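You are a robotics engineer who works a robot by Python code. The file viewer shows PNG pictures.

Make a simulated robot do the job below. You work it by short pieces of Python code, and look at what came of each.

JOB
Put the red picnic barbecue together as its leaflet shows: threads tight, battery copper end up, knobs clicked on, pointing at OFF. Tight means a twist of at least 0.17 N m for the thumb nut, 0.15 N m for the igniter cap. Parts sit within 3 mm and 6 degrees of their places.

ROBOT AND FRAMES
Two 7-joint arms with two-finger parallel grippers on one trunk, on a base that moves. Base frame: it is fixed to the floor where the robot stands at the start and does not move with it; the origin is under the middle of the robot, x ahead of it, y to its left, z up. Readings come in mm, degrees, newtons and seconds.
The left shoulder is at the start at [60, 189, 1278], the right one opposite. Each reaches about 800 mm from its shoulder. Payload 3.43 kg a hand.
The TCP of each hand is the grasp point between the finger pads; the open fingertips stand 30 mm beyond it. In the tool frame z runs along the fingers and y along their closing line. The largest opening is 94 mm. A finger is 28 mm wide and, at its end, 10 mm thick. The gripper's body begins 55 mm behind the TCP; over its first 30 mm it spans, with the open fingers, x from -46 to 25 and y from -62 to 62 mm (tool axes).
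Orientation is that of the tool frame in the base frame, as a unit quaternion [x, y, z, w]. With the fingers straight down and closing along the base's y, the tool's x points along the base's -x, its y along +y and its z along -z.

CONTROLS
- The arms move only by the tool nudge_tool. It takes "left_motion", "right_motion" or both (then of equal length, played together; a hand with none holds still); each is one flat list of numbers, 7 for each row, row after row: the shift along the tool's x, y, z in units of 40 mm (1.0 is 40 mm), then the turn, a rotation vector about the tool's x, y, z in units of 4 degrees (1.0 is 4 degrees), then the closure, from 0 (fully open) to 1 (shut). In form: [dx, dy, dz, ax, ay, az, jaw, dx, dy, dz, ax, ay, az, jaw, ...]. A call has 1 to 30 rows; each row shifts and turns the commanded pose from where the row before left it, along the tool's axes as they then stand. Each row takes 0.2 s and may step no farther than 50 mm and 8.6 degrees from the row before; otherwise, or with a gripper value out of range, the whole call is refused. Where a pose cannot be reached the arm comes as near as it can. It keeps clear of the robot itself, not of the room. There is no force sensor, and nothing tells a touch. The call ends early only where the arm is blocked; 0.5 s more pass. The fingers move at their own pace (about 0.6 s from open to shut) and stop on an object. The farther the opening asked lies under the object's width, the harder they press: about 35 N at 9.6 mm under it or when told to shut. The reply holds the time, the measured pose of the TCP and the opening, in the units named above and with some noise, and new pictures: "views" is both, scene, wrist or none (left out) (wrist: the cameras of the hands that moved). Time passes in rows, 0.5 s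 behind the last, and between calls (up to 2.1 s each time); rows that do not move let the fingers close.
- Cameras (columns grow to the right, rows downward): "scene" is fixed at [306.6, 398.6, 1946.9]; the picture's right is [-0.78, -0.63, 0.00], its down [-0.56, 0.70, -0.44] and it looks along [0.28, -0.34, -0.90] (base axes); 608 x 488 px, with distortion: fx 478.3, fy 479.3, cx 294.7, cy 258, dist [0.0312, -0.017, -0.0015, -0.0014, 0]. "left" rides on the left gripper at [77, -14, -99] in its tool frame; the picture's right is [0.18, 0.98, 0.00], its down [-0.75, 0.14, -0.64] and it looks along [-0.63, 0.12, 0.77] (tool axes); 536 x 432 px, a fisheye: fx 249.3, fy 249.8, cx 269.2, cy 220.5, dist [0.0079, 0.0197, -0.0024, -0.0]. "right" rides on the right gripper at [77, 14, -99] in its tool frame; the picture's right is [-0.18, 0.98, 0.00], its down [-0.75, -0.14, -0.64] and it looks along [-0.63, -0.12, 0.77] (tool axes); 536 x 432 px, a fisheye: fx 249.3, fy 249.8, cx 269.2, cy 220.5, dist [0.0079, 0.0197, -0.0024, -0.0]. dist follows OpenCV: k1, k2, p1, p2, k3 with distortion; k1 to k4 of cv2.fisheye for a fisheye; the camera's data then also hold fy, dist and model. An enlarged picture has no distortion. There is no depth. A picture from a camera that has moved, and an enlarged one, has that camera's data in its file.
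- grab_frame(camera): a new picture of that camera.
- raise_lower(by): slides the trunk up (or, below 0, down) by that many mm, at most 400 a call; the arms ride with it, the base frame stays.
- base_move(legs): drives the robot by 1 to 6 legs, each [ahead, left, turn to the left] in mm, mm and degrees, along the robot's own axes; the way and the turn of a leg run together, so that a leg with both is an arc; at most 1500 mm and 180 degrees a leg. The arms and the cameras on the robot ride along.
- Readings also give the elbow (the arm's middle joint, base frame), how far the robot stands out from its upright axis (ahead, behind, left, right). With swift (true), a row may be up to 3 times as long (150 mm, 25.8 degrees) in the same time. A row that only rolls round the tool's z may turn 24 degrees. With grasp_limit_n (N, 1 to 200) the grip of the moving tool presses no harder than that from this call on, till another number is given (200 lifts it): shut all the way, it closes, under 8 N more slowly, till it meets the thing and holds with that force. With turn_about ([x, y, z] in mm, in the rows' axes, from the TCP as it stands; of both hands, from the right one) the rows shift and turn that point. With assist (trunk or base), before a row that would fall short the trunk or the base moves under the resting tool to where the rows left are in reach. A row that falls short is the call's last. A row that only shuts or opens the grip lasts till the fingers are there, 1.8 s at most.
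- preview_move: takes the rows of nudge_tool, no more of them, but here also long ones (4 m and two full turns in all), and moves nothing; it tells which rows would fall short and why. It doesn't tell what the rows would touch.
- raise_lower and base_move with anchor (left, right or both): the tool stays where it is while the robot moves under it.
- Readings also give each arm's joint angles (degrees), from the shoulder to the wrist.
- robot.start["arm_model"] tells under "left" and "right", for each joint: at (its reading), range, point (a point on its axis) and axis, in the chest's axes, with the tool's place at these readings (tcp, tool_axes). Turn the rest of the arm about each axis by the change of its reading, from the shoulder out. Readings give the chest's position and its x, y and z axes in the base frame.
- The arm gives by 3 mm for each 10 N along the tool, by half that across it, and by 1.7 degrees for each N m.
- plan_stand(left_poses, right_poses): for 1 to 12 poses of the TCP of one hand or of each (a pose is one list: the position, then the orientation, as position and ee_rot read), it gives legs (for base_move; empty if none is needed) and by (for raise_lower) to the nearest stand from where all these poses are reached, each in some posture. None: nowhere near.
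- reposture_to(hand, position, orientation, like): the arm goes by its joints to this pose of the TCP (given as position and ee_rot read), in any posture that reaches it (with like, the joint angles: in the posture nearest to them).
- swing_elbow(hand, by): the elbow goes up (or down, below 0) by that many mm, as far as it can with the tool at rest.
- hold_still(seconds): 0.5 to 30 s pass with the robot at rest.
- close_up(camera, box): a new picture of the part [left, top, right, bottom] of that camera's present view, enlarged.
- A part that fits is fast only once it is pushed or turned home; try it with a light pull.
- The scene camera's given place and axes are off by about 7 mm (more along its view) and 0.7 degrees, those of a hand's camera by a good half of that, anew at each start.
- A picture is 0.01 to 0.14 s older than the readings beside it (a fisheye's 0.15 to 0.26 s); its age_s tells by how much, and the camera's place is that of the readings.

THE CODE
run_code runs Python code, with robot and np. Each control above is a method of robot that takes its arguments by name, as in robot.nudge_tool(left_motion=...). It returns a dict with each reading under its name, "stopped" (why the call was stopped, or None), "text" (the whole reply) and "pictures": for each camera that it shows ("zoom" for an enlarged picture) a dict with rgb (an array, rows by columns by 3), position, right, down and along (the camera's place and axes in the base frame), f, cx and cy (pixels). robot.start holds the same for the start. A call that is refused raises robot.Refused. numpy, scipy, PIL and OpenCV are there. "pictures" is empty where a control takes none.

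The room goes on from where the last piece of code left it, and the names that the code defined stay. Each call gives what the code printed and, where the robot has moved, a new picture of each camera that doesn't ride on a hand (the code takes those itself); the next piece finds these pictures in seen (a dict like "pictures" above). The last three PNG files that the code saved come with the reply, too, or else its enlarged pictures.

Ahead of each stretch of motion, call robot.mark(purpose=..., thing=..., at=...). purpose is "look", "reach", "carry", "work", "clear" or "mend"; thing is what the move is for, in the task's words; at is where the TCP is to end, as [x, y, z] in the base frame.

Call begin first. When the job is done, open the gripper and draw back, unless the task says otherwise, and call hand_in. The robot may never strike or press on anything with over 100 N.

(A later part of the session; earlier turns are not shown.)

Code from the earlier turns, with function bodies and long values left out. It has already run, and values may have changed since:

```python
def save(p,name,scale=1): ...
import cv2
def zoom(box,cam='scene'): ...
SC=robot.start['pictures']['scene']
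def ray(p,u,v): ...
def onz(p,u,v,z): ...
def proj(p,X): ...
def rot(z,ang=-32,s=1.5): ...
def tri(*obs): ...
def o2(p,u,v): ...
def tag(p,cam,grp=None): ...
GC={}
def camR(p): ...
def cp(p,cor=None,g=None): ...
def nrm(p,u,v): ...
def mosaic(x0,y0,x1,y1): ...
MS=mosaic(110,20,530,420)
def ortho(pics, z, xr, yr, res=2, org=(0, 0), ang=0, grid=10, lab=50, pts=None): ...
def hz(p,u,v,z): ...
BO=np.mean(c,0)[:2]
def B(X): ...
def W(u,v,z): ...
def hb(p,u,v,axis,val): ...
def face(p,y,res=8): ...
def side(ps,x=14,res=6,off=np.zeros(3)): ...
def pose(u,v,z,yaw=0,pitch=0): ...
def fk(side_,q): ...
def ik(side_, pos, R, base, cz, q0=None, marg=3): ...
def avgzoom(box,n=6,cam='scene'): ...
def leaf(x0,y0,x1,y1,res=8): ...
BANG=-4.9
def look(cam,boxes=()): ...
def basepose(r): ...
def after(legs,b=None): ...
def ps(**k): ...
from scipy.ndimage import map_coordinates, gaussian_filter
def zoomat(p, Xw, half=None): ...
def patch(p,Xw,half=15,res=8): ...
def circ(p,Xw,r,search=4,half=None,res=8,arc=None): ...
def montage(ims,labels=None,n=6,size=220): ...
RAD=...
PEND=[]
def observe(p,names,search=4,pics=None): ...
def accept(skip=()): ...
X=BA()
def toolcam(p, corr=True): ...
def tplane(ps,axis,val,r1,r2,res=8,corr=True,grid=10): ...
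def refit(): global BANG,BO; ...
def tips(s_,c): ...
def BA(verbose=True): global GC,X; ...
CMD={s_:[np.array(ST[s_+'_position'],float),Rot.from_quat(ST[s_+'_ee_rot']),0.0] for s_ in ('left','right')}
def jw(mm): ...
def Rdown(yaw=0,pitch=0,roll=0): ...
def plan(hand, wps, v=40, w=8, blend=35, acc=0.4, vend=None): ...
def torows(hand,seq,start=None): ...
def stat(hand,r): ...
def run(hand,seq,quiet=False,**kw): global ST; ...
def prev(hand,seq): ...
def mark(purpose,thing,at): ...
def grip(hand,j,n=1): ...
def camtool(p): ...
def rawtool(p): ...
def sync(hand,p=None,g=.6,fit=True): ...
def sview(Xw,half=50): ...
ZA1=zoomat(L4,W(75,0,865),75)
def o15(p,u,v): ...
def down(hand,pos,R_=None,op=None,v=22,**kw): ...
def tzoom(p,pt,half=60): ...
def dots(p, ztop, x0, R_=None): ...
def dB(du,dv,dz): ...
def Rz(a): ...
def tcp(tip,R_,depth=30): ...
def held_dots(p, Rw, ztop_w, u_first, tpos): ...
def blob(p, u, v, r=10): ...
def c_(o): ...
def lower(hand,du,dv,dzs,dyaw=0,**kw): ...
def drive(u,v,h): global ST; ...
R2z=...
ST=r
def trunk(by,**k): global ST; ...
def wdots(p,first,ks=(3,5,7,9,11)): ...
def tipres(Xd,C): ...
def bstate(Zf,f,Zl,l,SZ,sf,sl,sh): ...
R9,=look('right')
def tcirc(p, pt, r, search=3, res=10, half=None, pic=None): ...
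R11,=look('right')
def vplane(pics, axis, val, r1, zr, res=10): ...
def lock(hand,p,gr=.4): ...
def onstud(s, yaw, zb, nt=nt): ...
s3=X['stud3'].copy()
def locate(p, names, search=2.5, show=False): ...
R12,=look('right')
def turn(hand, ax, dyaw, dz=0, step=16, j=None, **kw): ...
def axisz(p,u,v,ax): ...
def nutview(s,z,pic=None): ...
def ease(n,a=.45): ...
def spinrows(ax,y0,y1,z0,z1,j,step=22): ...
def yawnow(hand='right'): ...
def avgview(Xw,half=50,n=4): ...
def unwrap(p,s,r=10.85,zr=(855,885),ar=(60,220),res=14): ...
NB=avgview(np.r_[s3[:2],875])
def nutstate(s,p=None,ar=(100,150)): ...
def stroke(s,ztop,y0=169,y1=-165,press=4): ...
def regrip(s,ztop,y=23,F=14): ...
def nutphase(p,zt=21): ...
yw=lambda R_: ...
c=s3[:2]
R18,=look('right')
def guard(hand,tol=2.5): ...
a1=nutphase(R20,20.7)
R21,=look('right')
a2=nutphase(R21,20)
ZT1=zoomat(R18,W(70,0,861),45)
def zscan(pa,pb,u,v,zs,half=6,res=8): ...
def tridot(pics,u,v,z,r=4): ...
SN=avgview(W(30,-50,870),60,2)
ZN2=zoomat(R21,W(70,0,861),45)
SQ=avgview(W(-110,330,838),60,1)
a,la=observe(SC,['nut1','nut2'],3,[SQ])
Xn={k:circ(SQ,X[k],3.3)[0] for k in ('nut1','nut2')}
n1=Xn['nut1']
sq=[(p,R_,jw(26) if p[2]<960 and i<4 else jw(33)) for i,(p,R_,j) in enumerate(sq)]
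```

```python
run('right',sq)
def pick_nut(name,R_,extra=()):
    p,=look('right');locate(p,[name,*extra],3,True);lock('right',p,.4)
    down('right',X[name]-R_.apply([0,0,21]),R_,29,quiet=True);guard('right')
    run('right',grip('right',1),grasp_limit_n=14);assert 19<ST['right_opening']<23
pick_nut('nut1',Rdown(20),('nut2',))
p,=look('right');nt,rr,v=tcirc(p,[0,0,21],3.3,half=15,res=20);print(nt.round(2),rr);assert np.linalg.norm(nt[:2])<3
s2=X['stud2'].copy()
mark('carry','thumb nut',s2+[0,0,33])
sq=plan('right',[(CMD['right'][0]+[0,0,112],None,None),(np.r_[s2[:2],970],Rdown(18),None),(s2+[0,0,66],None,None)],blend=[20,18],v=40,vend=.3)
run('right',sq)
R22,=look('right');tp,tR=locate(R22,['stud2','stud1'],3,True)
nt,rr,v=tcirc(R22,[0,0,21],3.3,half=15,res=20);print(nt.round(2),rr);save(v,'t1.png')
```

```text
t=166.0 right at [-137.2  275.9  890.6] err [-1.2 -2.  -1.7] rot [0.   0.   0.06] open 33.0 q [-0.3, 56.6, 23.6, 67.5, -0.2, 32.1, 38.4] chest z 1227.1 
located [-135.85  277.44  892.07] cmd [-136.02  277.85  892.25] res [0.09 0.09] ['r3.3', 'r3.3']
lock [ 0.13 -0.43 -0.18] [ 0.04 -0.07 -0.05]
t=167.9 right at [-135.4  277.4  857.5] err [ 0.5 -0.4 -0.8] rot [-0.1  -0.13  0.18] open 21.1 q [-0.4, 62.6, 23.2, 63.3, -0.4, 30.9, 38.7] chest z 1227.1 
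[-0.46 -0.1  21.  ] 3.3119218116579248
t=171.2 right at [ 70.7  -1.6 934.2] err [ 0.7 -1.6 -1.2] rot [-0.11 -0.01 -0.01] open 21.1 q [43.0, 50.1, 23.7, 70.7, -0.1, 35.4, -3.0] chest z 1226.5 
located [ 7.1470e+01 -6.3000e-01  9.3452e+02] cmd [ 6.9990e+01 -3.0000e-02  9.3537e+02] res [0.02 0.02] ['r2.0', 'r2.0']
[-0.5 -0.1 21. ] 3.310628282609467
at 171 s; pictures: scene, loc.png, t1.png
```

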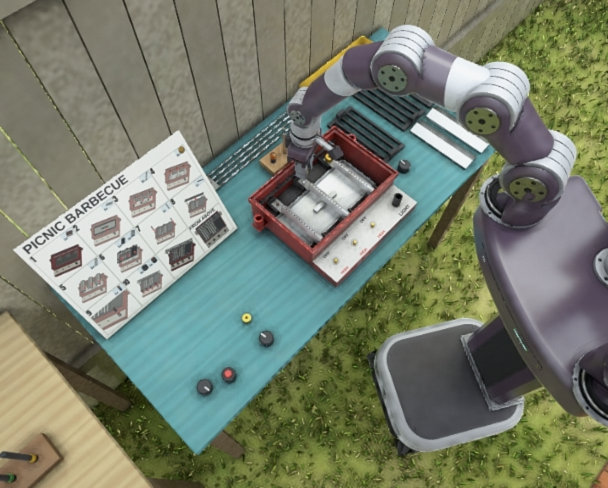

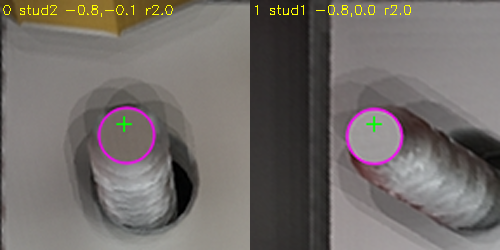

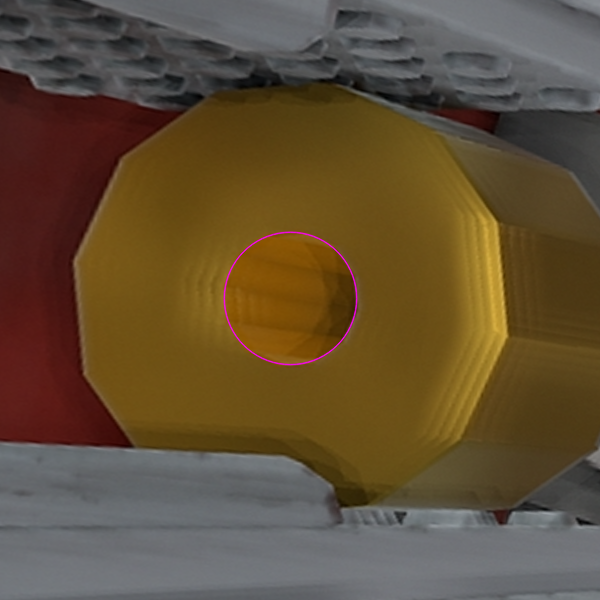

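```python
def start_nut(s,nt,p,R_at=lambda y:Rdown(y)):
    lock('right',p,.5)
    at=lambda y,zt:(np.r_[s[:2],zt]-R_at(y).apply(nt),R_at(y),1)
    run('right',[at(18,z) for z in (907,897,889,884,881,879,878.5)])
    e=ST['right_position'][2]-CMD['right'][0][2]
    assert e<6.5,e
    mark('work','thumb nut',CMD['right'][0])
    run('right',[at(18-36*t,878.5) for t in ease(6)])
start_nut(s2,nt,R22)
p,=look('right');nt2,rr,v=tcirc(p,[0,0,21],3.3,half=15,res=20);print(nt2.round(2),rr);save(v,'t1.png')
SZ=avgview(np.r_[s2[:2],872],50,2);save(SZ,'t2.png',1.5)
ims=[]
for z in (880,881.5,883):
    im=nutview(s2,z,SZ);cv2.circle(im,(224,224),46,(255,0,255),1);cv2.circle(im,(224,224),151,(255,0,255),1);ims.append(im)
save(np.hstack(ims),'t0.png')
```

```text
lock [ 1.42 -0.73 -0.85] [-0.01 -0.02  0.1 ]
t=172.8 right at [ 70.1  -1.3 900.1] err [ 0.6 -1.2  0.6] rot [-0.23 -0.03 -0.01] open 21.1 q [42.8, 54.7, 24.3, 68.0, -0.3, 32.8, -2.6] chest z 1226.6 
t=174.3 right at [ 70.   -1.1 899.6] err [ 0.4 -1.3  0.1] rot [-0.07 -0.34  0.16] open 21.1 q [42.8, 54.6, 24.5, 68.1, -0.3, 32.5, 33.4] chest z 1227.4 
[-1.08 -0.12 21.  ] 3.330677657989739
at 174 s; pictures: scene, t1.png, t2.png, t0.png
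```

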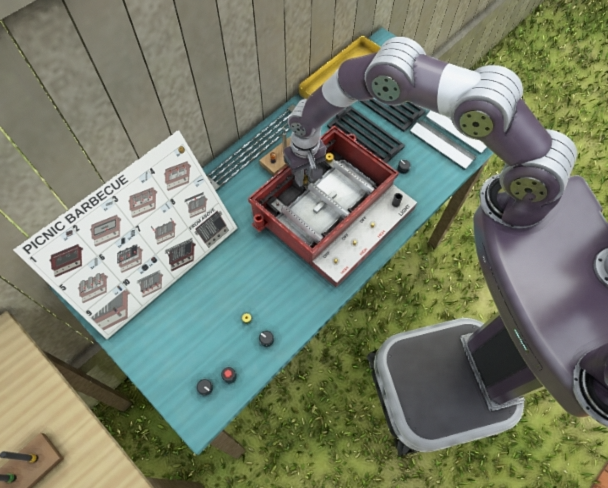

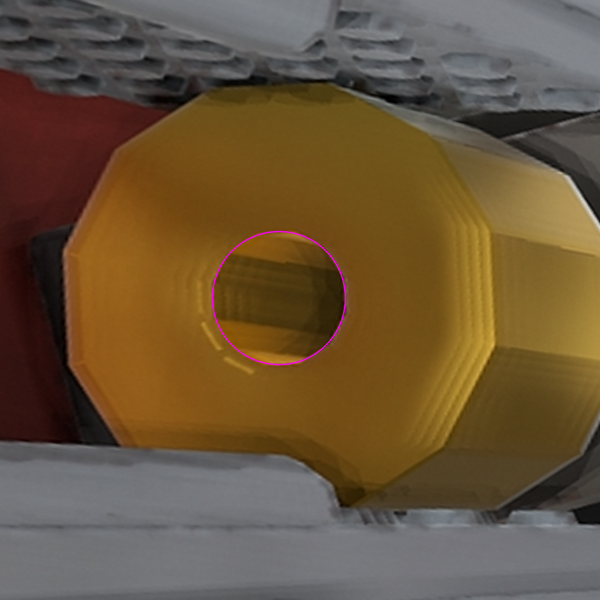

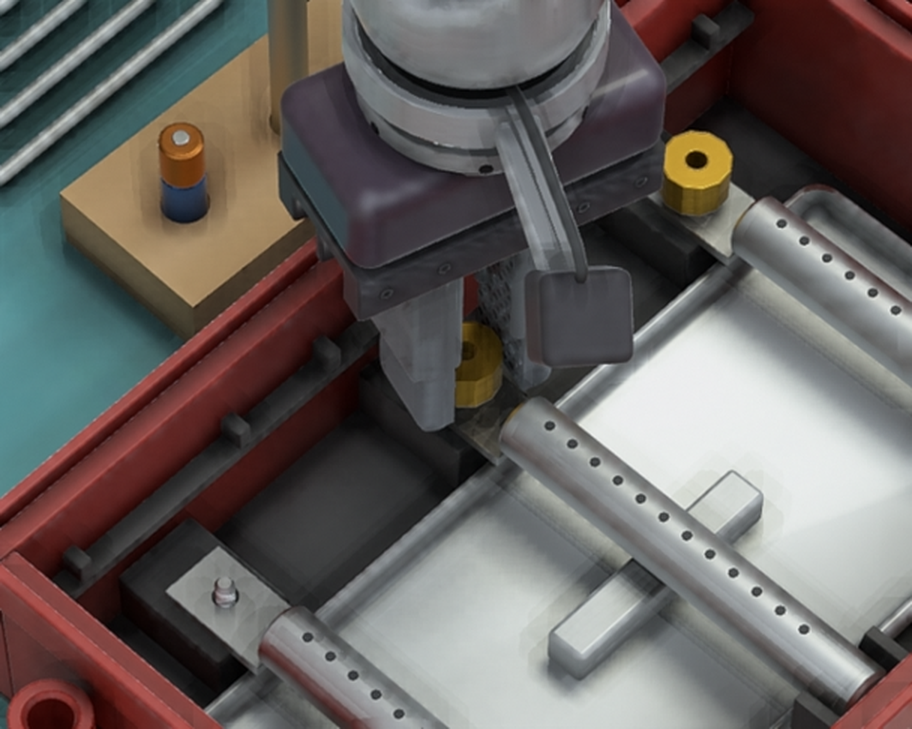

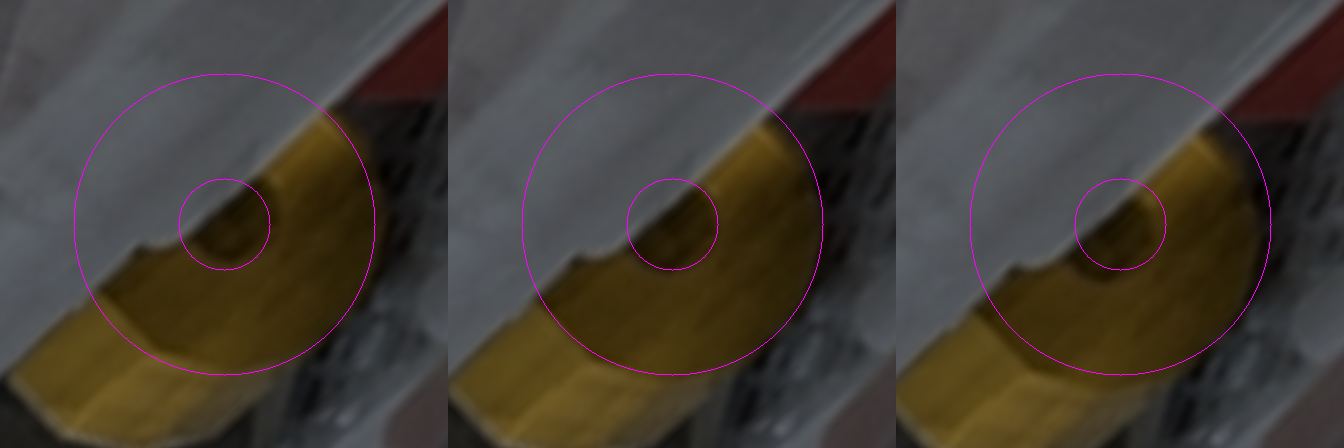

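```python
def rundown(s,ztop=881.3):
    c=s[:2];y=yawnow();j=jw(.5)
    run('right',[(np.r_[c,900.5],Rdown(y),jw(26))]*2,quiet=True,grasp_limit_n=200)
    zl=ztop+36
    sq=[(np.r_[c,909],Rdown(y+4),jw(26)),(np.r_[c,zl],Rdown(y+12),jw(26))]+spinrows(s,y+12,163,zl,zl,j,23.5)+[(np.r_[c,zl-5],Rdown(169),j),(np.r_[c,ztop+26.5],Rdown(169),j)]
    run('right',sq,quiet=True);guard('right',4)
    run('right',spinrows(s,169,-165,ztop+26.5,ztop+26.5,j,23.5))
    zb,ph,p=nutstate(s);print('underside',zb,'facets',ph)
    for i in range(5):
        z0=zb;stroke(s,zb+12.7);zb,ph,p=nutstate(s);print('underside',zb,'facets',ph)
        if z0-zb<.55 or zb<865.15: break
    return zb,p
zb,NC=rundown(s2);save(unwrap(NC,s2),'t0.png')
```

```text
t=182.1 right at [ 7.140e+01 -8.000e-01  9.095e+02] err [ 1.4 -0.7  1.7] rot [ 0.48 -0.19  6.44] open 0.3 q [43.1, 54.9, 21.3, 70.8, 0.8, 32.7, 172.9] chest z 1229.0 
underside 868.22 facets 13.0
t=190.1 right at [ 69.1  -2.  909.2] err [-0.8 -1.9  2.3] rot [ 0.35 -0.08  6.44] open 0.3 q [43.1, 55.1, 21.3, 70.9, 0.7, 32.4, 173.0] chest z 1229.0 
underside 867.34 facets 14.9
t=198.1 right at [ 72.3  -1.1 908.2] err [ 2.3 -1.1  2.2] rot [0.56 0.16 6.68] open 0.3 q [43.2, 55.6, 21.4, 70.2, 0.9, 32.8, 172.6] chest z 1230.1 
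underside 866.46 facets 19.7
t=205.9 right at [ 69.3  -2.5 907.3] err [-0.7 -2.5  2.1] rot [ 0.47 -0.07  6.57] open 0.3 q [43.1, 54.5, 24.1, 68.5, 0.7, 32.9, 172.9] chest z 1230.5 
underside 865.64 facets 25.3
t=213.8 right at [ 7.010e+01 -7.000e-01  9.068e+02] err [ 0.1 -0.6  2.5] rot [0.56 0.16 6.21] open 0.3 q [43.2, 55.3, 22.8, 68.9, 1.0, 32.9, 172.9] chest z 1231.2 
underside 865.37 facets 27.5
at 214 s; pictures: scene, t0.png
```

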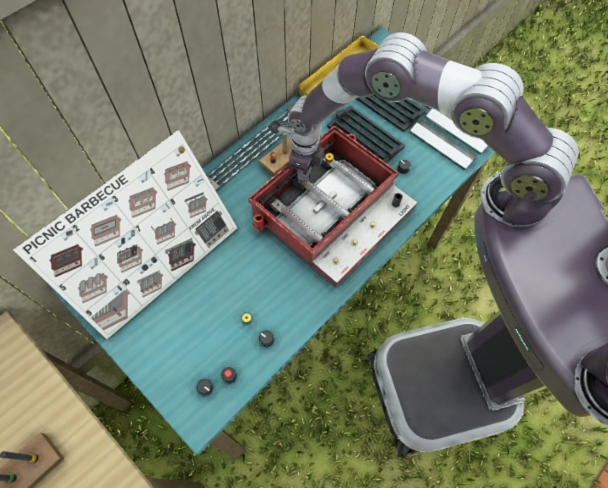

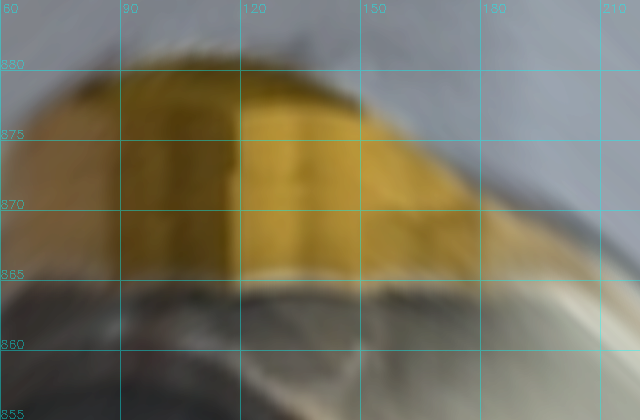

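```python
def tighten(s,refs,yfrom):
    c=s[:2];zl=916
    sq=[(np.r_[c,911],Rdown(yfrom+2),jw(.5)),(np.r_[c,zl],Rdown(yfrom+9),jw(.5))]
    w=spinrows(s,yfrom+9,12,zl,zl,jw(.5),23.5);sq+=[(p,R_,jw(27) if i>=len(w)-3 else j) for i,(p,R_,j) in enumerate(w)]+[(np.r_[c,zl],Rdown(12),jw(27))]
    run('right',sq)
    p,=look('right');tp,tR=locate(p,refs,3,True)
    nt_,ph,R0n,im=nutphase(p,tp[2]-877.4);print('nut at',B(tp+tR.apply(nt_)).round(2),'phase',ph,R0n,'yaw err',yw(tR))
    assert np.linalg.norm((tp+tR.apply(nt_)-s)[:2])<1 and abs(yw(tR))<2
    lock('right',p,.6)
    run('right',[(np.r_[c,z],Rdown(12),jw(27)) for z in (911,904,899,898)],quiet=True);guard('right')
    run('right',grip('right',1),grasp_limit_n=28);assert 18.5<ST['right_opening']<23
    p,=look('right');a0=nutphase(p,20.3)
    run('right',spinrows(s,12,-10,898,898,1,4.5))
    p,=look('right');a1=nutphase(p,20.3);print('phase in hand',a0[1],'->',a1[1],'(held: same; standing still: %d)'%((a0[1]-22)%30))
    save(np.hstack([im,a0[3],a1[3]]),'t0.png');return a0,a1
a0,a1=tighten(s2,['stud1','sockL'],-165)
```

```text
t=216.3 right at [ 6.890e+01 -6.000e-01  9.166e+02] err [-1.1 -0.5  0.6] rot [0.56 0.26 6.44] open 26.7 q [43.2, 53.2, 24.1, 69.1, 1.1, 33.7, -4.4] chest z 1231.2 
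located [ 71.45  -1.96 918.79] cmd [ 6.999e+01 -3.000e-02  9.160e+02] res [0.28 0.23] ['r2.0', 'r6.8']
nut at [ 72.93  -1.22 877.39] phase 16.0 11.1 yaw err 6.77
Traceback (most recent call last):
  File "code89", line 16, in <module>
    a0,a1=tighten(s2,['stud1','sockL'],-165)
          ~~~~~~~^^^^^^^^^^^^^^^^^^^^^^^^^^^
  File "code89", line 8, in tighten
    assert np.linalg.norm((tp+tR.apply(nt_)-s)[:2])<1 and abs(yw(tR))<2
           ^^^^^^^^^^^^^^^^^^^^^^^^^^^^^^^^^^^^^^^^^^^^^^^^^^^^^^^^^^^^
AssertionError
at 216 s; pictures: scene, loc.png
```

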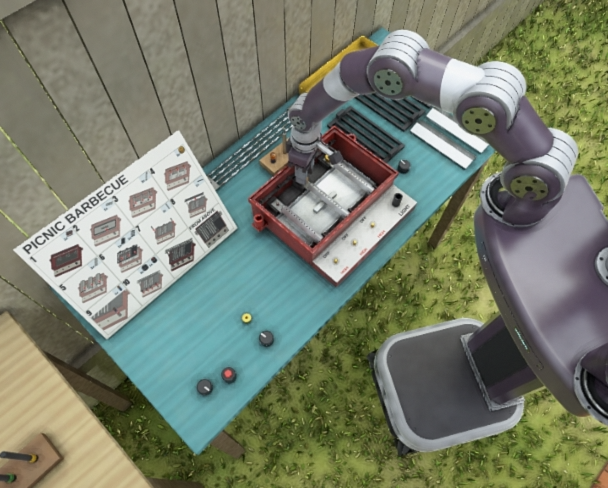

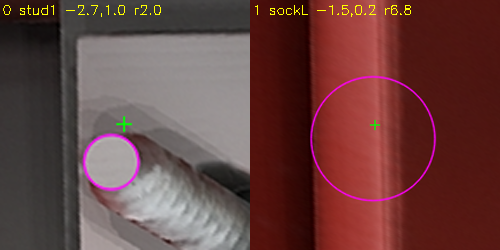

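```python
X['top3']=np.r_[s3[:2],877.3];X['top2']=np.r_[s2[:2],877.4];RAD['top1']=RAD['top2']=RAD['top3']=3.3
def tighten2(s,refs):
    c=s[:2]
    p,=look('right');tp,tR=locate(p,refs,3.5,True)
    nt_,ph,R0n,im=nutphase(p,tp[2]-877.4);print('nut at',B(tp+tR.apply(nt_)).round(2),'phase',ph,R0n,'yaw err',yw(tR))
    assert np.linalg.norm((tp+tR.apply(nt_)-s)[:2])<1
    lock('right',p,1 if abs(yw(tR))>1.5 else .6)
    run('right',[(np.r_[c,z],Rdown(12),jw(27)) for z in (912,905,899,898)],quiet=True);guard('right')
    run('right',grip('right',1),grasp_limit_n=28);assert 18.5<ST['right_opening']<23
    p,=look('right');a0=nutphase(p,20.3)
    run('right',spinrows(s,12,-10,898,898,1,4.5))
    p,=look('right');a1=nutphase(p,20.3);print('phase in hand',a0[1],'->',a1[1],'(held: same; standing still: %d)'%((a0[1]-22)%30))
    save(np.hstack([im,a0[3],a1[3]]),'t0.png');return a0,a1
a0,a1=tighten2(s2,['stud1','top2','top3'])
```

```text
located [ 6.9880e+01 -8.1000e-01  9.1662e+02] cmd [ 6.999e+01 -3.000e-02  9.160e+02] res [0.09 0.17 0.1 ] ['r2.0', 'r3.3', 'r3.3']
nut at [ 7.000e+01 -1.300e-01  8.774e+02] phase 19.0 11 yaw err 5.19
lock [-0.18 -0.77  0.62] [0.66 0.25 5.19]
t=218.1 right at [ 7.020e+01 -1.000e-01  8.967e+02] err [ 0.2 -0.  -1.3] rot [-0.11 -0.01  1.26] open 20.9 q [42.8, 56.1, 24.3, 67.3, -0.2, 32.2, 2.2] chest z 1231.3 
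t=219.8 right at [7.000e+01 1.000e-01 8.966e+02] err [-0.   0.2 -1.4] rot [-0.27 -0.31  1.33] open 20.8 q [42.7, 55.9, 24.6, 67.4, -0.6, 31.7, 24.5] chest z 1231.3 
phase in hand 15.0 -> 1.0 (held: same; standing still: 23)
at 220 s; pictures: scene, loc.png, t0.png
```

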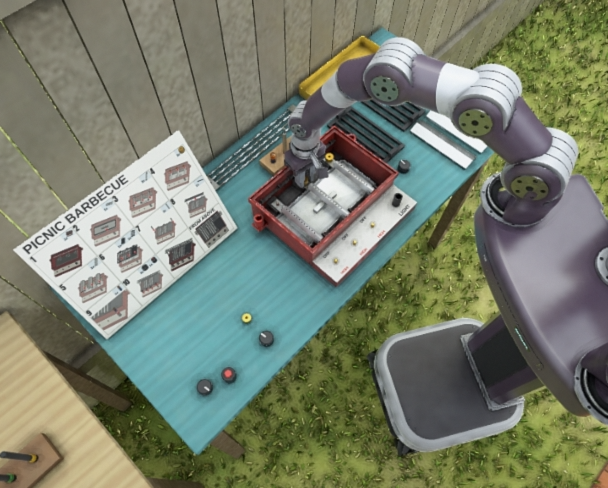

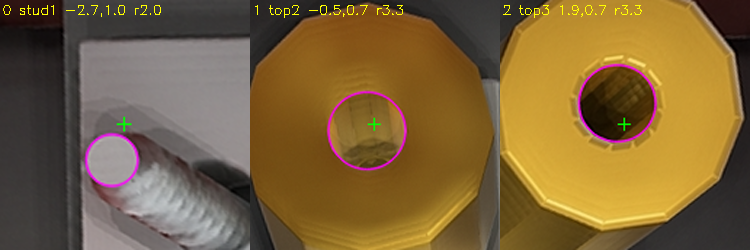

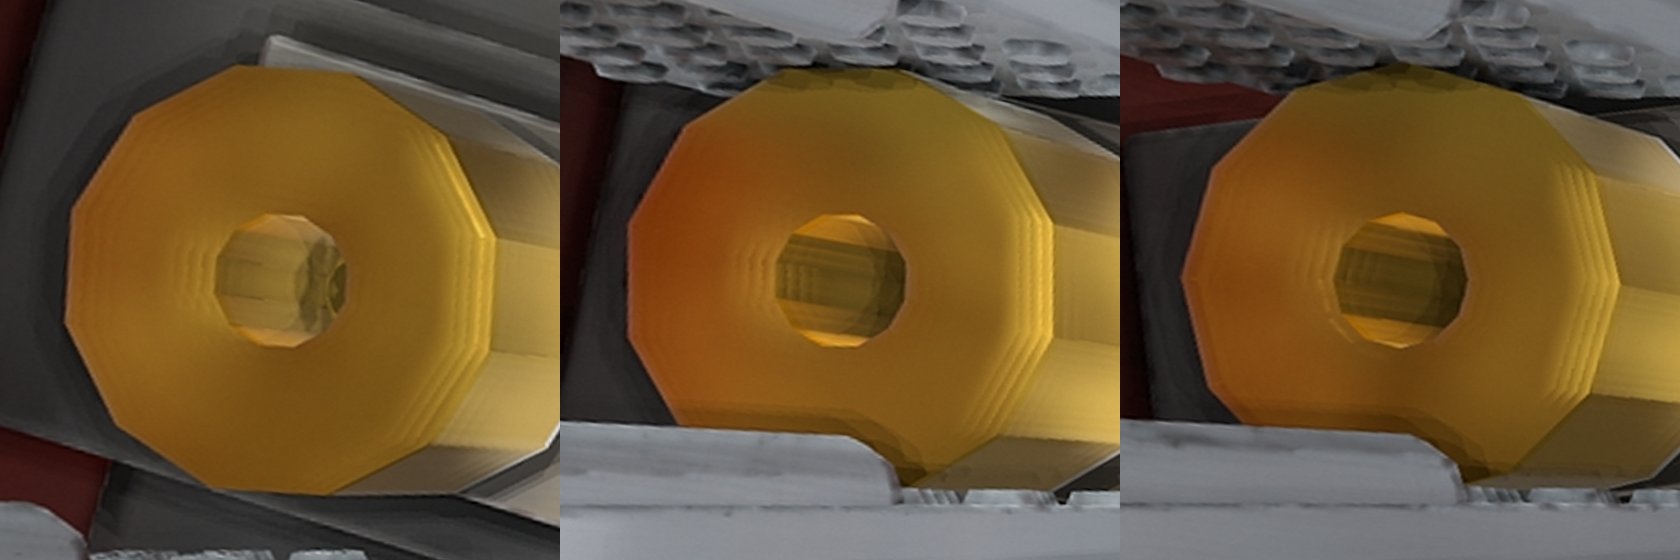

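```python
CMD['right'][1]=Rz(1.3)*CMD['right'][1]
y=yawnow();run('right',spinrows(s2,y,y-11,898,898,1,3.5))
p,=look('right');a2=nutphase(p,20.3);print(a1[1],'->',a2[1],'standing still:',(a1[1]-11)%30)
save(np.hstack([a1[3],a2[3]]),'t0.png')
n2=X['nut2']
for pt in (0,6,10):
    R_=Rdown(55,pt);g=n2-R_.apply([0,0,21])
    sq=plan('right',[(np.r_[s2[:2],968],Rdown(-5),None),(W(-50,260,968),Rdown(45,pt),None),(g+[0,0,90],R_,None),(g+[0,0,34],None,None)],blend=[20,30,15],v=42)
    prev('right',sq+[(g,R_,1)])
```

```text
t=221.0 right at [7.020e+01 2.000e-01 8.965e+02] err [ 0.2  0.3 -1.5] rot [-0.2   0.16  0.1 ] open 20.1 q [42.8, 56.3, 24.3, 67.0, -0.3, 32.6, 35.1] chest z 1231.3 
1.0 -> 19.0 standing still: 20.0
16 rows: right hand would fall short: row 13 (row 13: joint 6 at its end (1 is at the shoulder); short by 17.0 mm and 1.0 degrees; no clear posture reaches the last pose from here; it does with the base 100.0 mm ahead and 0.0 to the left; it does with the tool turned by [11.0, -10.0, 0.0] degrees about the base axes; with assist the robot looks for a place from which the rows are in reach)
16 rows: every row is in reach
16 rows: every row is in reach
at 221 s; pictures: scene, t0.png
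```

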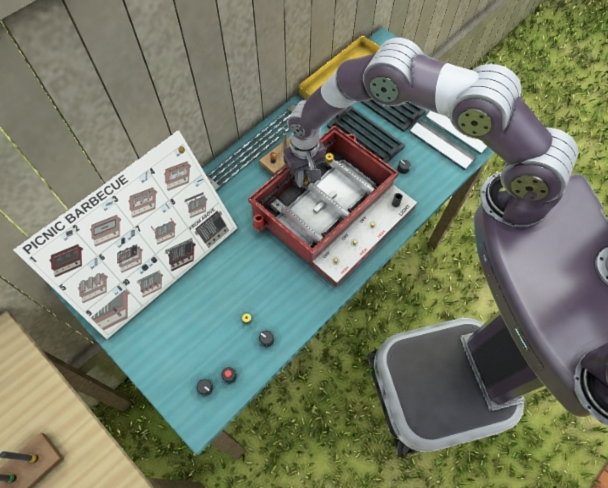

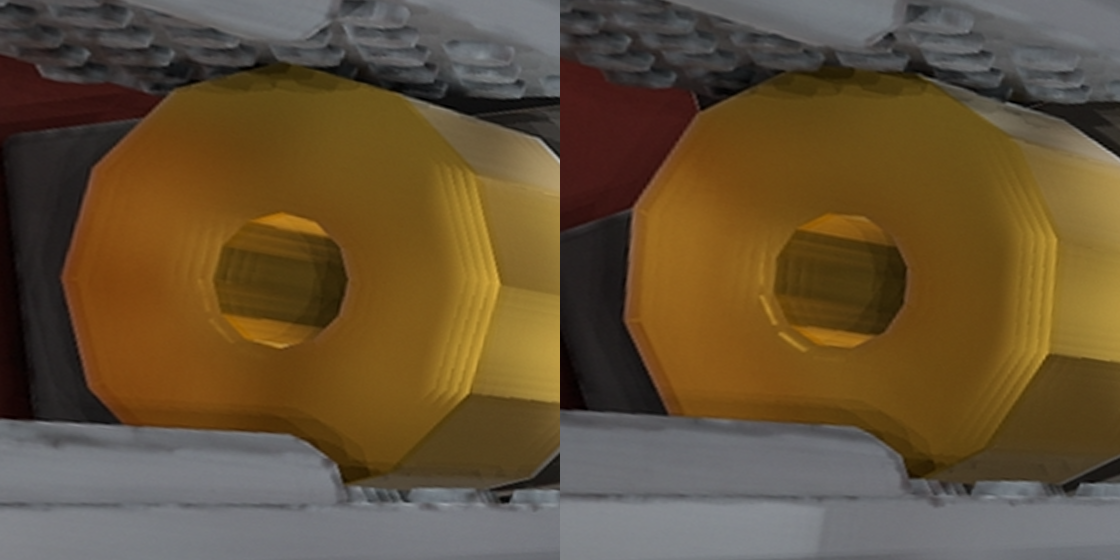

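```python
c=s2[:2];mark('clear','thumb nut',np.r_[c,965])
run('right',[(np.r_[c,898],Rdown(-19),jw(26)),(np.r_[c,899],Rdown(-13),jw(26))],grasp_limit_n=200,quiet=True)
R_=Rdown(55,7);g=n2-R_.apply([0,0,21]);mark('reach','thumb nut',g)
sq=plan('right',[(np.r_[c,968],Rdown(-5),None),(W(-50,260,968),Rdown(45,7),None),(g+[0,0,90],R_,None),(g+[0,0,34],None,None)],blend=[20,30,15],v=42,vend=.3)
sq=[(p,Q,jw(26) if i<2 else jw(33)) for i,(p,Q,j) in enumerate(sq)]
run('right',sq)
pick_nut('nut2',R_)
p,=look('right');nt,rr,v=tcirc(p,[0,0,21],3.3,half=15,res=20);print(nt.round(2),rr);assert np.linalg.norm(nt[:2])<3
s1=X['stud1'].copy();R18_=Rdown(18,7);hv=s1+[0,0,45]-R18_.apply(nt)
mark('carry','thumb nut',hv-[0,0,34])
sq=plan('right',[(CMD['right'][0]+dB(-5,-10,112),None,None),(np.r_[hv[:2],970],R18_,None),(hv,None,None)],blend=[20,18],v=38,vend=.3)
r=prev('right',sq);assert 'every row is in reach' in r['text']
run('right',sq)
R23,=look('right');tp,tR=locate(R23,['stud1','top2'],3,True)
nt,rr,v=tcirc(R23,[0,0,21],3.3,half=15,res=20);print(nt.round(2),rr);save(v,'t1.png')
```

```text
t=225.8 right at [-90.  363.5 889.3] err [ 0.6 -0.2 -2.9] rot [-0.36 -0.25 -0.14] open 33.1 q [-1.2, 74.7, 11.9, 43.6, -1.3, 42.8, 5.4] chest z 1225.9 
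located [-91.31 364.46 890.88] cmd [-90.57 363.71 892.18] res [0.01] ['r3.3']
lock [-0.68  0.81 -1.31] [-0.13 -0.11 -0.07]
t=227.8 right at [-89.1 363.6 856.4] err [ 1.5 -0.1 -1.8] rot [ 0.   -0.21 -0.23] open 21.2 q [-1.0, 81.2, 10.4, 39.2, -0.8, 42.2, 4.8] chest z 1225.9 
[-0.46 -0.11 21.  ] 3.105299323573278
14 rows: every row is in reach
t=231.8 right at [ 67.2  99.1 933.6] err [ 0.1 -0.  -1.6] rot [ 0.15 -0.26  0.02] open 21.2 q [31.4, 50.7, 24.9, 67.4, -2.0, 29.9, 10.3] chest z 1226.6 
located [ 69.13  98.53 937.66] cmd [ 67.16  99.08 935.19] res [0.17 0.11] ['r2.0', 'r3.3']
[-0.44 -0.08 21.  ] 3.0845819213247725
at 232 s; pictures: scene, loc.png, t1.png
```

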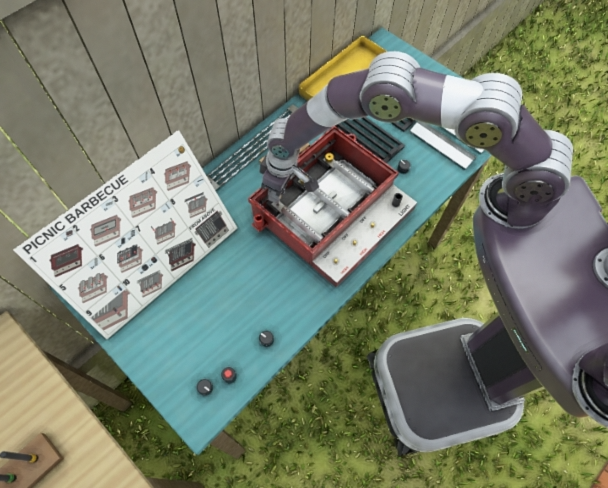

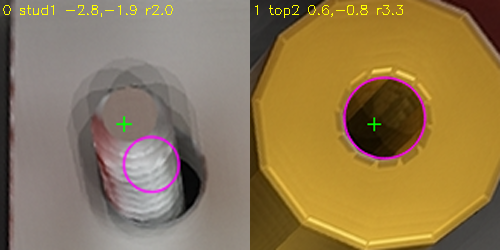

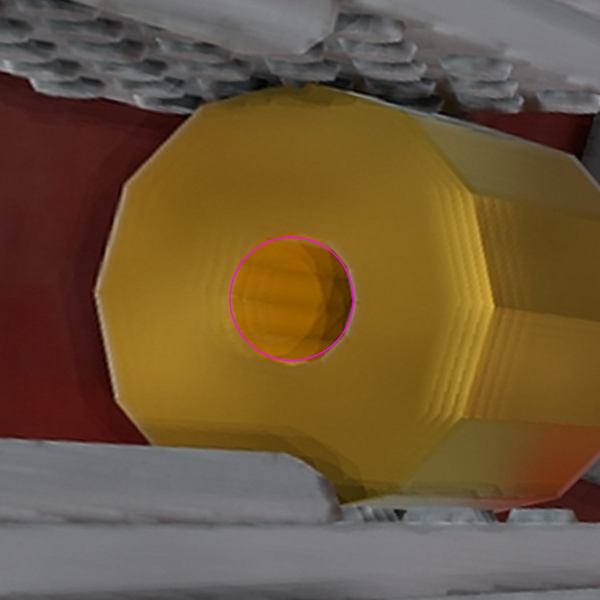

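```python
GC.pop(R23['grp']);tp,tR=locate(R23,['stud1','top2','top3'],1.3,True)
print(np.degrees((tR*CMD['right'][1].inv()).as_rotvec()).round(2))
```

```text
located [ 67.66  98.81 934.3 ] cmd [ 67.16  99.08 935.19] res [0.02 0.01 0.01] ['r2.0', 'r3.3', 'r3.3']
[ 0.13 -0.2  -0.04]
at 232 s; pictures: loc.png
```

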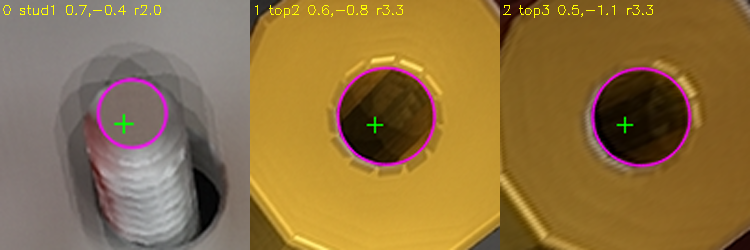

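```python
start_nut(s1,np.array([-.15,-.1,20.5]),R23,lambda y:Rdown(y,7))
p,=look('right');nt2,rr,v=tcirc(p,[0,0,21],3.3,half=15,res=20);print(nt2.round(2),rr);save(v,'t1.png')
SZ=avgview(np.r_[s1[:2],872],50,2);save(SZ,'t2.png',1.5)
ims=[]
for z in (880,881.5,883):
    im=nutview(s1,z,SZ);cv2.circle(im,(224,224),46,(255,0,255),1);cv2.circle(im,(224,224),151,(255,0,255),1);ims.append(im)
save(np.hstack(ims),'t0.png')
```

```text
lock [ 0.48 -0.31 -0.89] [ 0.06 -0.1  -0.02]
t=233.4 right at [ 68.6  97.8 900.3] err [ 1.1 -1.4  1.5] rot [-0.08 -0.16 -0.24] open 20.8 q [31.3, 56.0, 25.0, 63.9, -2.5, 28.1, 11.1] chest z 1226.5 
t=234.9 right at [ 67.9  99.  900.5] err [ 0.4 -1.8  1.7] rot [-0.47 -0.04  0.08] open 20.5 q [29.4, 57.2, 24.8, 61.2, -10.2, 32.4, 54.9] chest z 1225.6 
[-0.33 -0.19 21.  ] 3.2862879732245553
at 235 s; pictures: scene, t1.png, t2.png, t0.png
```

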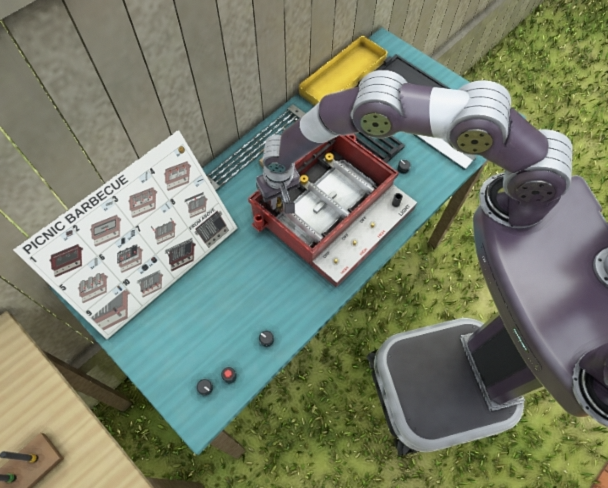

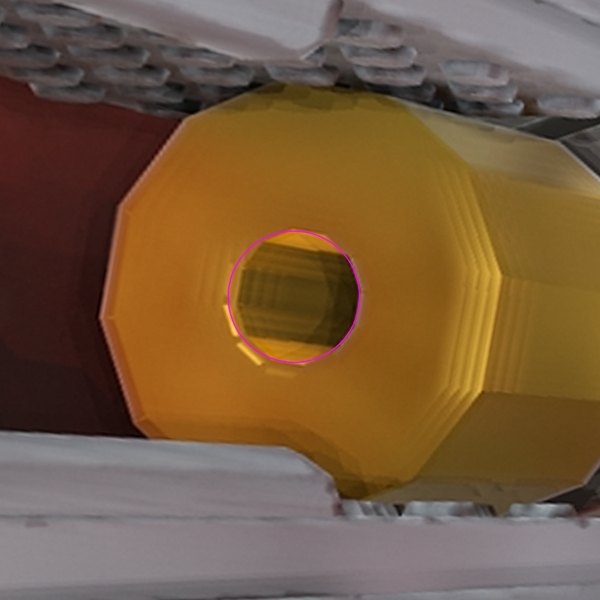

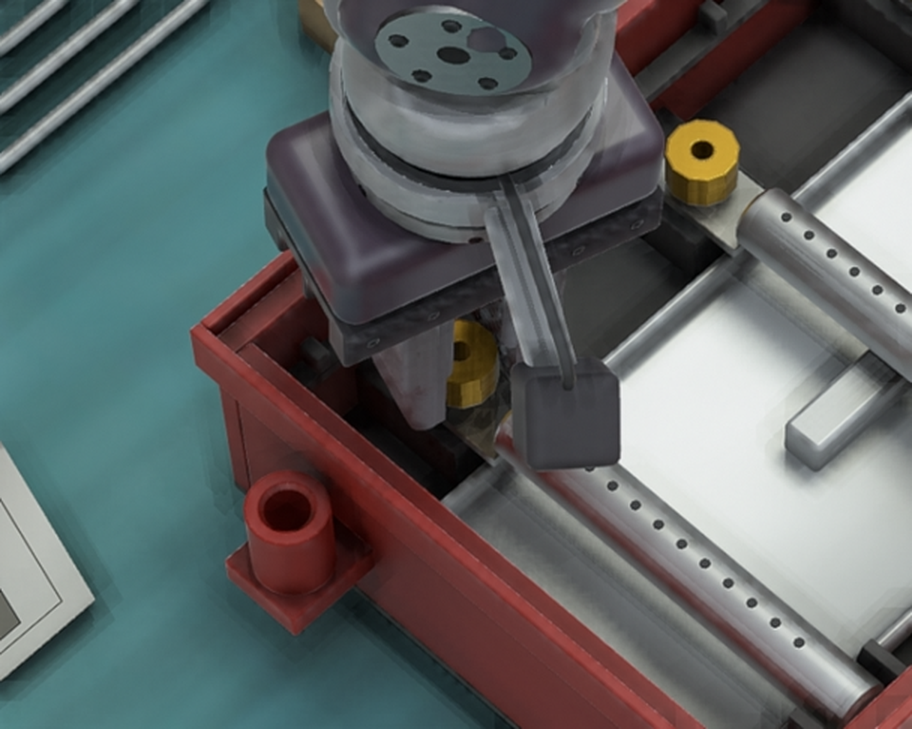

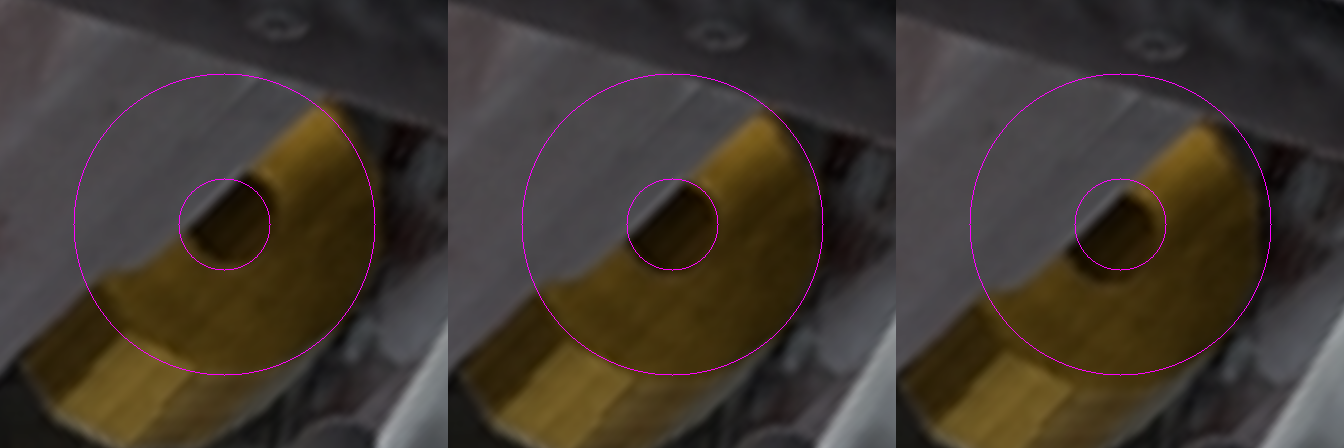

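```python
def rundown(s,y0,y1,ztop=881.3,pt=0):
    c=s[:2];y=yawnow();j=jw(.5);p0,Q0,_=CMD['right']
    run('right',[(p0+[0,0,1.5],Q0,jw(26))]*2,quiet=True,grasp_limit_n=200)
    zl=ztop+36
    sq=[(p0+[0,0,10],Rdown(y+4,pt),jw(26)),(np.r_[(c+p0[:2])/2,zl],Rdown(y+10,pt/2),jw(26)),(np.r_[c,zl],Rdown(y+17),jw(20))]+spinrows(s,y+17,y0-6,zl,zl,j,23.5)+[(np.r_[c,zl-5],Rdown(y0),j),(np.r_[c,ztop+26.5],Rdown(y0),j)]
    run('right',sq);guard('right',4)
    run('right',spinrows(s,y0,y1,ztop+26.5,ztop+26.5,j,23.5))
    zb,ph,p=nutstate(s);print('underside',zb,'facets',ph)
    for i in range(5):
        z0=zb;zl=zb+12.7+33;zp=zb+12.7+26
        sq=[(np.r_[c,zl],Rdown(y1),j),(np.r_[c,zl],Rdown(y1+6),j)]+spinrows(s,y1+6,y0-6,zl,zl,j,23.5)+[(np.r_[c,zl-2],Rdown(y0),j),(np.r_[c,zp],Rdown(y0),j)]
        run('right',sq,quiet=True)
        left=(zb-864.9)*360+70;ye=max(y1,y0-left) if left<250 else y1
        run('right',spinrows(s,y0,ye,zp,zp,j,23.5));zb,ph,p=nutstate(s);print('underside',zb,'facets',ph)
        if z0-zb<.55 or ye>y1: break
    return zb,p,ye
zb,NC,ye=rundown(s1,190,-138,pt=7);save(unwrap(NC,s1),'t0.png');print(ye)
```

```text
t=239.2 right at [ 71.  101.5 911. ] err [1.  1.6 3.2] rot [-0.   -0.   -0.07] open 0.1 q [31.8, 60.5, 20.5, 57.5, 0.0, 41.6, -163.7] chest z 1225.6 
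t=242.7 right at [ 72.   99.8 911.3] err [ 1.9 -0.2  3.5] rot [-0.18  0.18 -0.28] open 0.1 q [31.8, 60.4, 20.8, 57.2, 0.0, 41.7, 164.6] chest z 1225.9 
underside 868.38 facets 11.4
t=250.3 right at [ 71.4  99.8 908.1] err [ 1.3 -0.1  1. ] rot [ 0.15 -0.07  0.08] open 0.1 q [31.9, 60.1, 21.5, 57.0, 0.2, 41.3, 164.0] chest z 1225.9 
underside 867.59 facets 12.1
t=258.1 right at [ 71.9 100.9 908.8] err [1.8 0.9 2.5] rot [ 0.    0.   -0.03] open 0.1 q [31.8, 60.4, 21.5, 56.6, 0.1, 41.6, 164.3] chest z 1225.9 
underside 866.76 facets 8.5
t=265.7 right at [ 70.6 100.8 908.5] err [0.5 0.9 3. ] rot [ 0.11  0.04 -0.13] open 0.1 q [31.8, 60.5, 21.5, 56.4, 0.1, 41.6, 164.4] chest z 1225.9 
underside 866.01 facets 2.4
t=273.3 right at [ 71.1  99.1 906.5] err [ 1.1 -0.8  1.8] rot [0.   0.   0.23] open 0.1 q [31.8, 60.2, 21.8, 56.6, 0.0, 41.3, 164.0] chest z 1226.7 
underside 865.47 facets 11.8
-138
at 273 s; pictures: scene, t0.png
```

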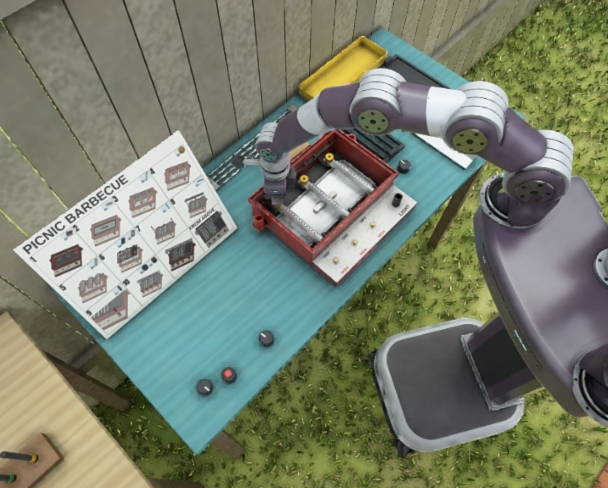

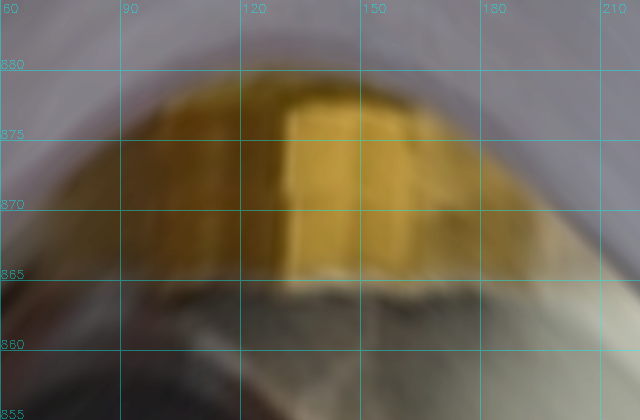

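```python
c=s1[:2];zl=916;yfrom=-138
sq=[(np.r_[c,911],Rdown(yfrom+2),jw(.5)),(np.r_[c,zl],Rdown(yfrom+9),jw(.5))]
w=spinrows(s1,yfrom+9,12,zl,zl,jw(.5),23.5);sq+=[(p,R_,jw(27) if i>=len(w)-3 else j) for i,(p,R_,j) in enumerate(w)]+[(np.r_[c,zl],Rdown(12),jw(27))]*2
run('right',sq)
X['top1']=np.r_[c,877.4]
def tighten3(s,refs):
    c=s[:2]
    p,=look('right');tp,tR=locate(p,refs,2.5,True)
    nt_,ph,R0n,im=nutphase(p,tp[2]-877.4);print('nut at',B(tp+tR.apply(nt_)).round(2),'phase',ph,R0n,'yaw err',yw(tR))
    assert np.linalg.norm((tp+tR.apply(nt_)-s)[:2])<1
    lock('right',p,.3)
    run('right',[(np.r_[c,z],Rdown(12),jw(27)) for z in (912,905,899,898)],quiet=True);guard('right')
    run('right',grip('right',1),grasp_limit_n=28);assert 18.5<ST['right_opening']<23
    p,=look('right');a0=nutphase(p,20.3)
    run('right',spinrows(s,12,-10,898,898,1,4.5))
    p,=look('right');a1=nutphase(p,20.3);print('phase in hand',a0[1],'->',a1[1],'(held: same; standing still: %d)'%((a0[1]-22)%30))
    run('right',spinrows(s,-10,-20,898,898,1,3.5))
    p,=look('right');a2=nutphase(p,20.3);print('->',a2[1],'(standing still: %d)'%((a1[1]-10)%30))
    save(np.hstack([a0[3],a1[3],a2[3]]),'t0.png');return a0,a1
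a0,a1=tighten3(s1,['top1','top2','top3'])
```

```text
t=275.8 right at [ 71.3  99.8 916.1] err [ 1.2 -0.1  0.1] rot [ 0.01 -0.23  0.68] open 26.8 q [31.9, 58.8, 21.9, 57.4, 0.1, 41.6, 13.5] chest z 1226.7 
located [ 70.34 101.1  917.23] cmd [ 70.06  99.91 916.  ] res [0.04 0.11 0.1 ] ['r3.3', 'r3.3', 'r3.3']
nut at [ 70.06  99.97 877.39] phase 1.0 11.1 yaw err 0.27
lock [0.38 1.16 1.23] [-0.01 -0.06  0.08]
t=277.5 right at [ 69.4  99.  897.2] err [-0.6 -0.9 -0.8] rot [ 0.13 -0.22  0.11] open 20.6 q [31.9, 61.4, 22.0, 56.0, 0.1, 40.4, 14.0] chest z 1226.7 
t=279.2 right at [ 69.7  99.1 897.2] err [-0.3 -0.8 -0.8] rot [-0.08  0.24  0.88] open 20.1 q [31.9, 61.7, 21.8, 55.7, 0.1, 40.9, 35.2] chest z 1226.7 
phase in hand 1.0 -> 21.0 (held: same; standing still: 9)
t=280.3 right at [ 69.8  98.9 897.1] err [-0.3 -1.  -0.9] rot [ 0.11 -0.02  0.65] open 21.0 q [32.0, 61.5, 21.9, 55.9, 0.4, 40.5, 45.2] chest z 1226.7 
-> 14.0 (standing still: 11)
at 280 s; pictures: scene, loc.png, t0.png
```

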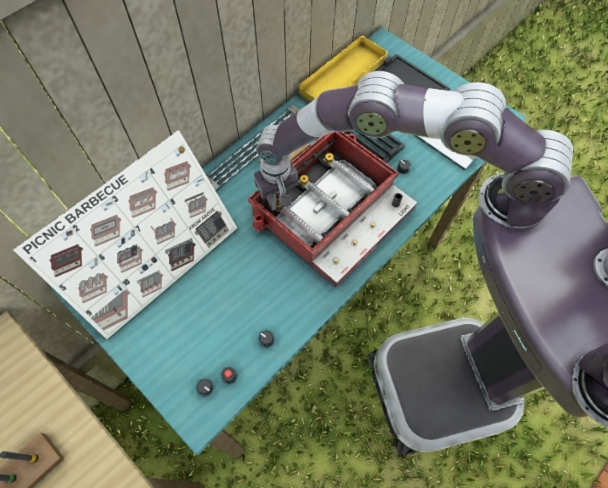

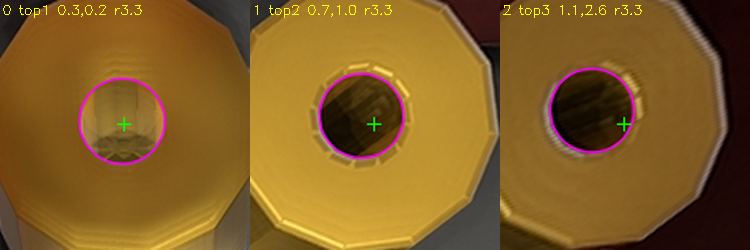

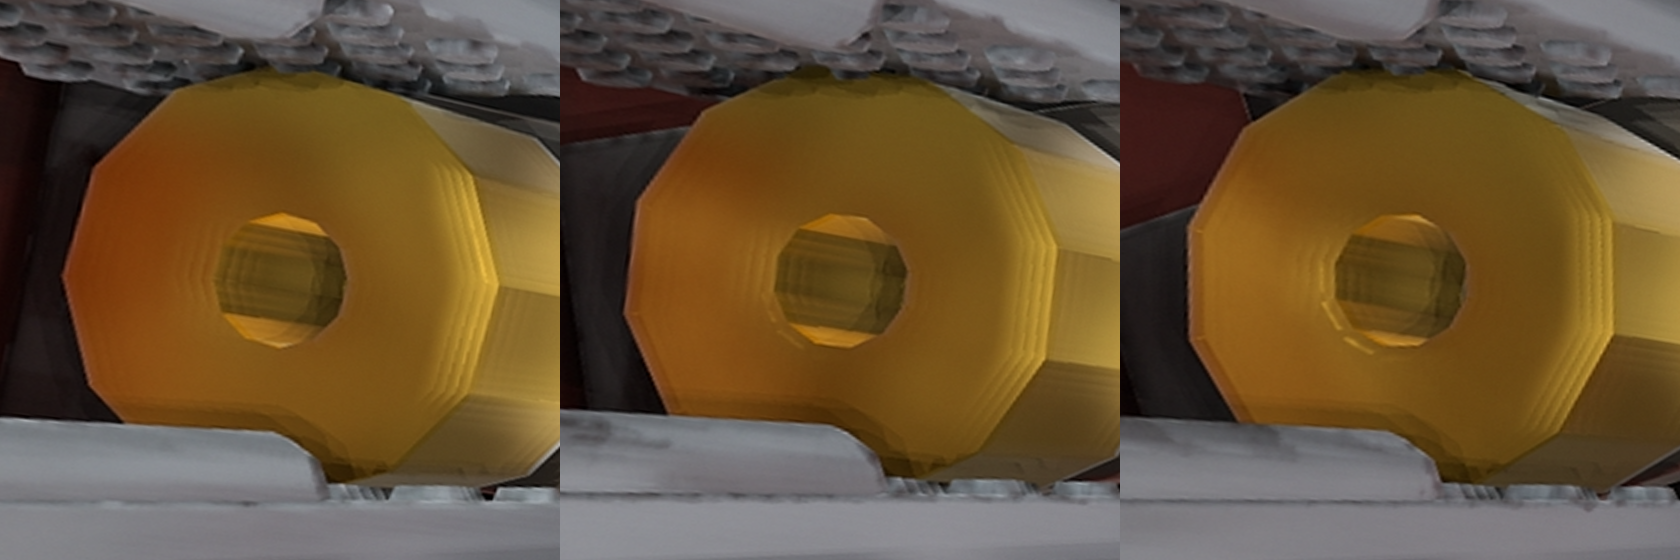

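```python
BA(['stud1','stud2','stud3','tent1a','tent1b','grate1','nut3','knobR'])
ST_=avgview(W(-110,-466,830),62,1)
save(np.vstack([np.hstack([ortho(pp,z,(-215,-5),(-580,-350),2.6,BO,BANG) for z in (829,841)]) for pp in ([ST_],R2z[:1])]),'t0.png')
```

```text
scene [ 1.53  2.93 17.61 -0.27 -0.35 -0.04] [1.92 1.95 1.16 0.09 0.09 0.06]
left [ 0.57  1.86  9.21  0.18 -0.17  0.16] [0.27 0.35 0.68 0.1  0.07 0.06]
right [-1.85 -3.57 11.24  0.15 -0.2  -0.2 ] [0.27 0.33 0.72 0.09 0.07 0.06]
box [ 696.6 -191.2] -4.89 last groups [[-0.43, -0.47, 0.15, 0.03, -0.02, 0.0], [-0.12, 0.82, -0.13, 0.03, -0.01, 0.06]]
stud3 [ 69.9 -99.9 869.4] [0.7 0.1 0.1 0.1 0.  0.1 0.1 0. ] [0.5 0.3 0.7]
stud2 [ 70.   -0.  869.4] [1.1 0.1 0.3 0.3 0.1 0.  0.1 0.1 0.  0. ] [0.5 0.3 0.7]
knobR [ -83.  -248.4  839.9] [0.7 1.1 0.3] [0.6 0.5 0.8]
tent1a [-209.2 -362.3  828.7] [1.  0.6] [1.1 1.3 1.9]
tent1b [ -13.6 -363.1  828.6] [0.6 0.6] [1.4 1.4 1.9]
grate1 [ -36.1 -310.1  827.7] [0.5 0.6] [1.4 1.3 2.1]
nut3 [ 168.  -172.9  837.5] [0.3 0.3 0.2 0.1 0. ] [0.6 0.4 0.7]
stud1 [ 70.1  99.9 869.4] [0.2 0.1 0.  0.1 0.1 0.1 0. ] [0.5 0.4 0.7]
at 280 s; pictures: t0.png
```

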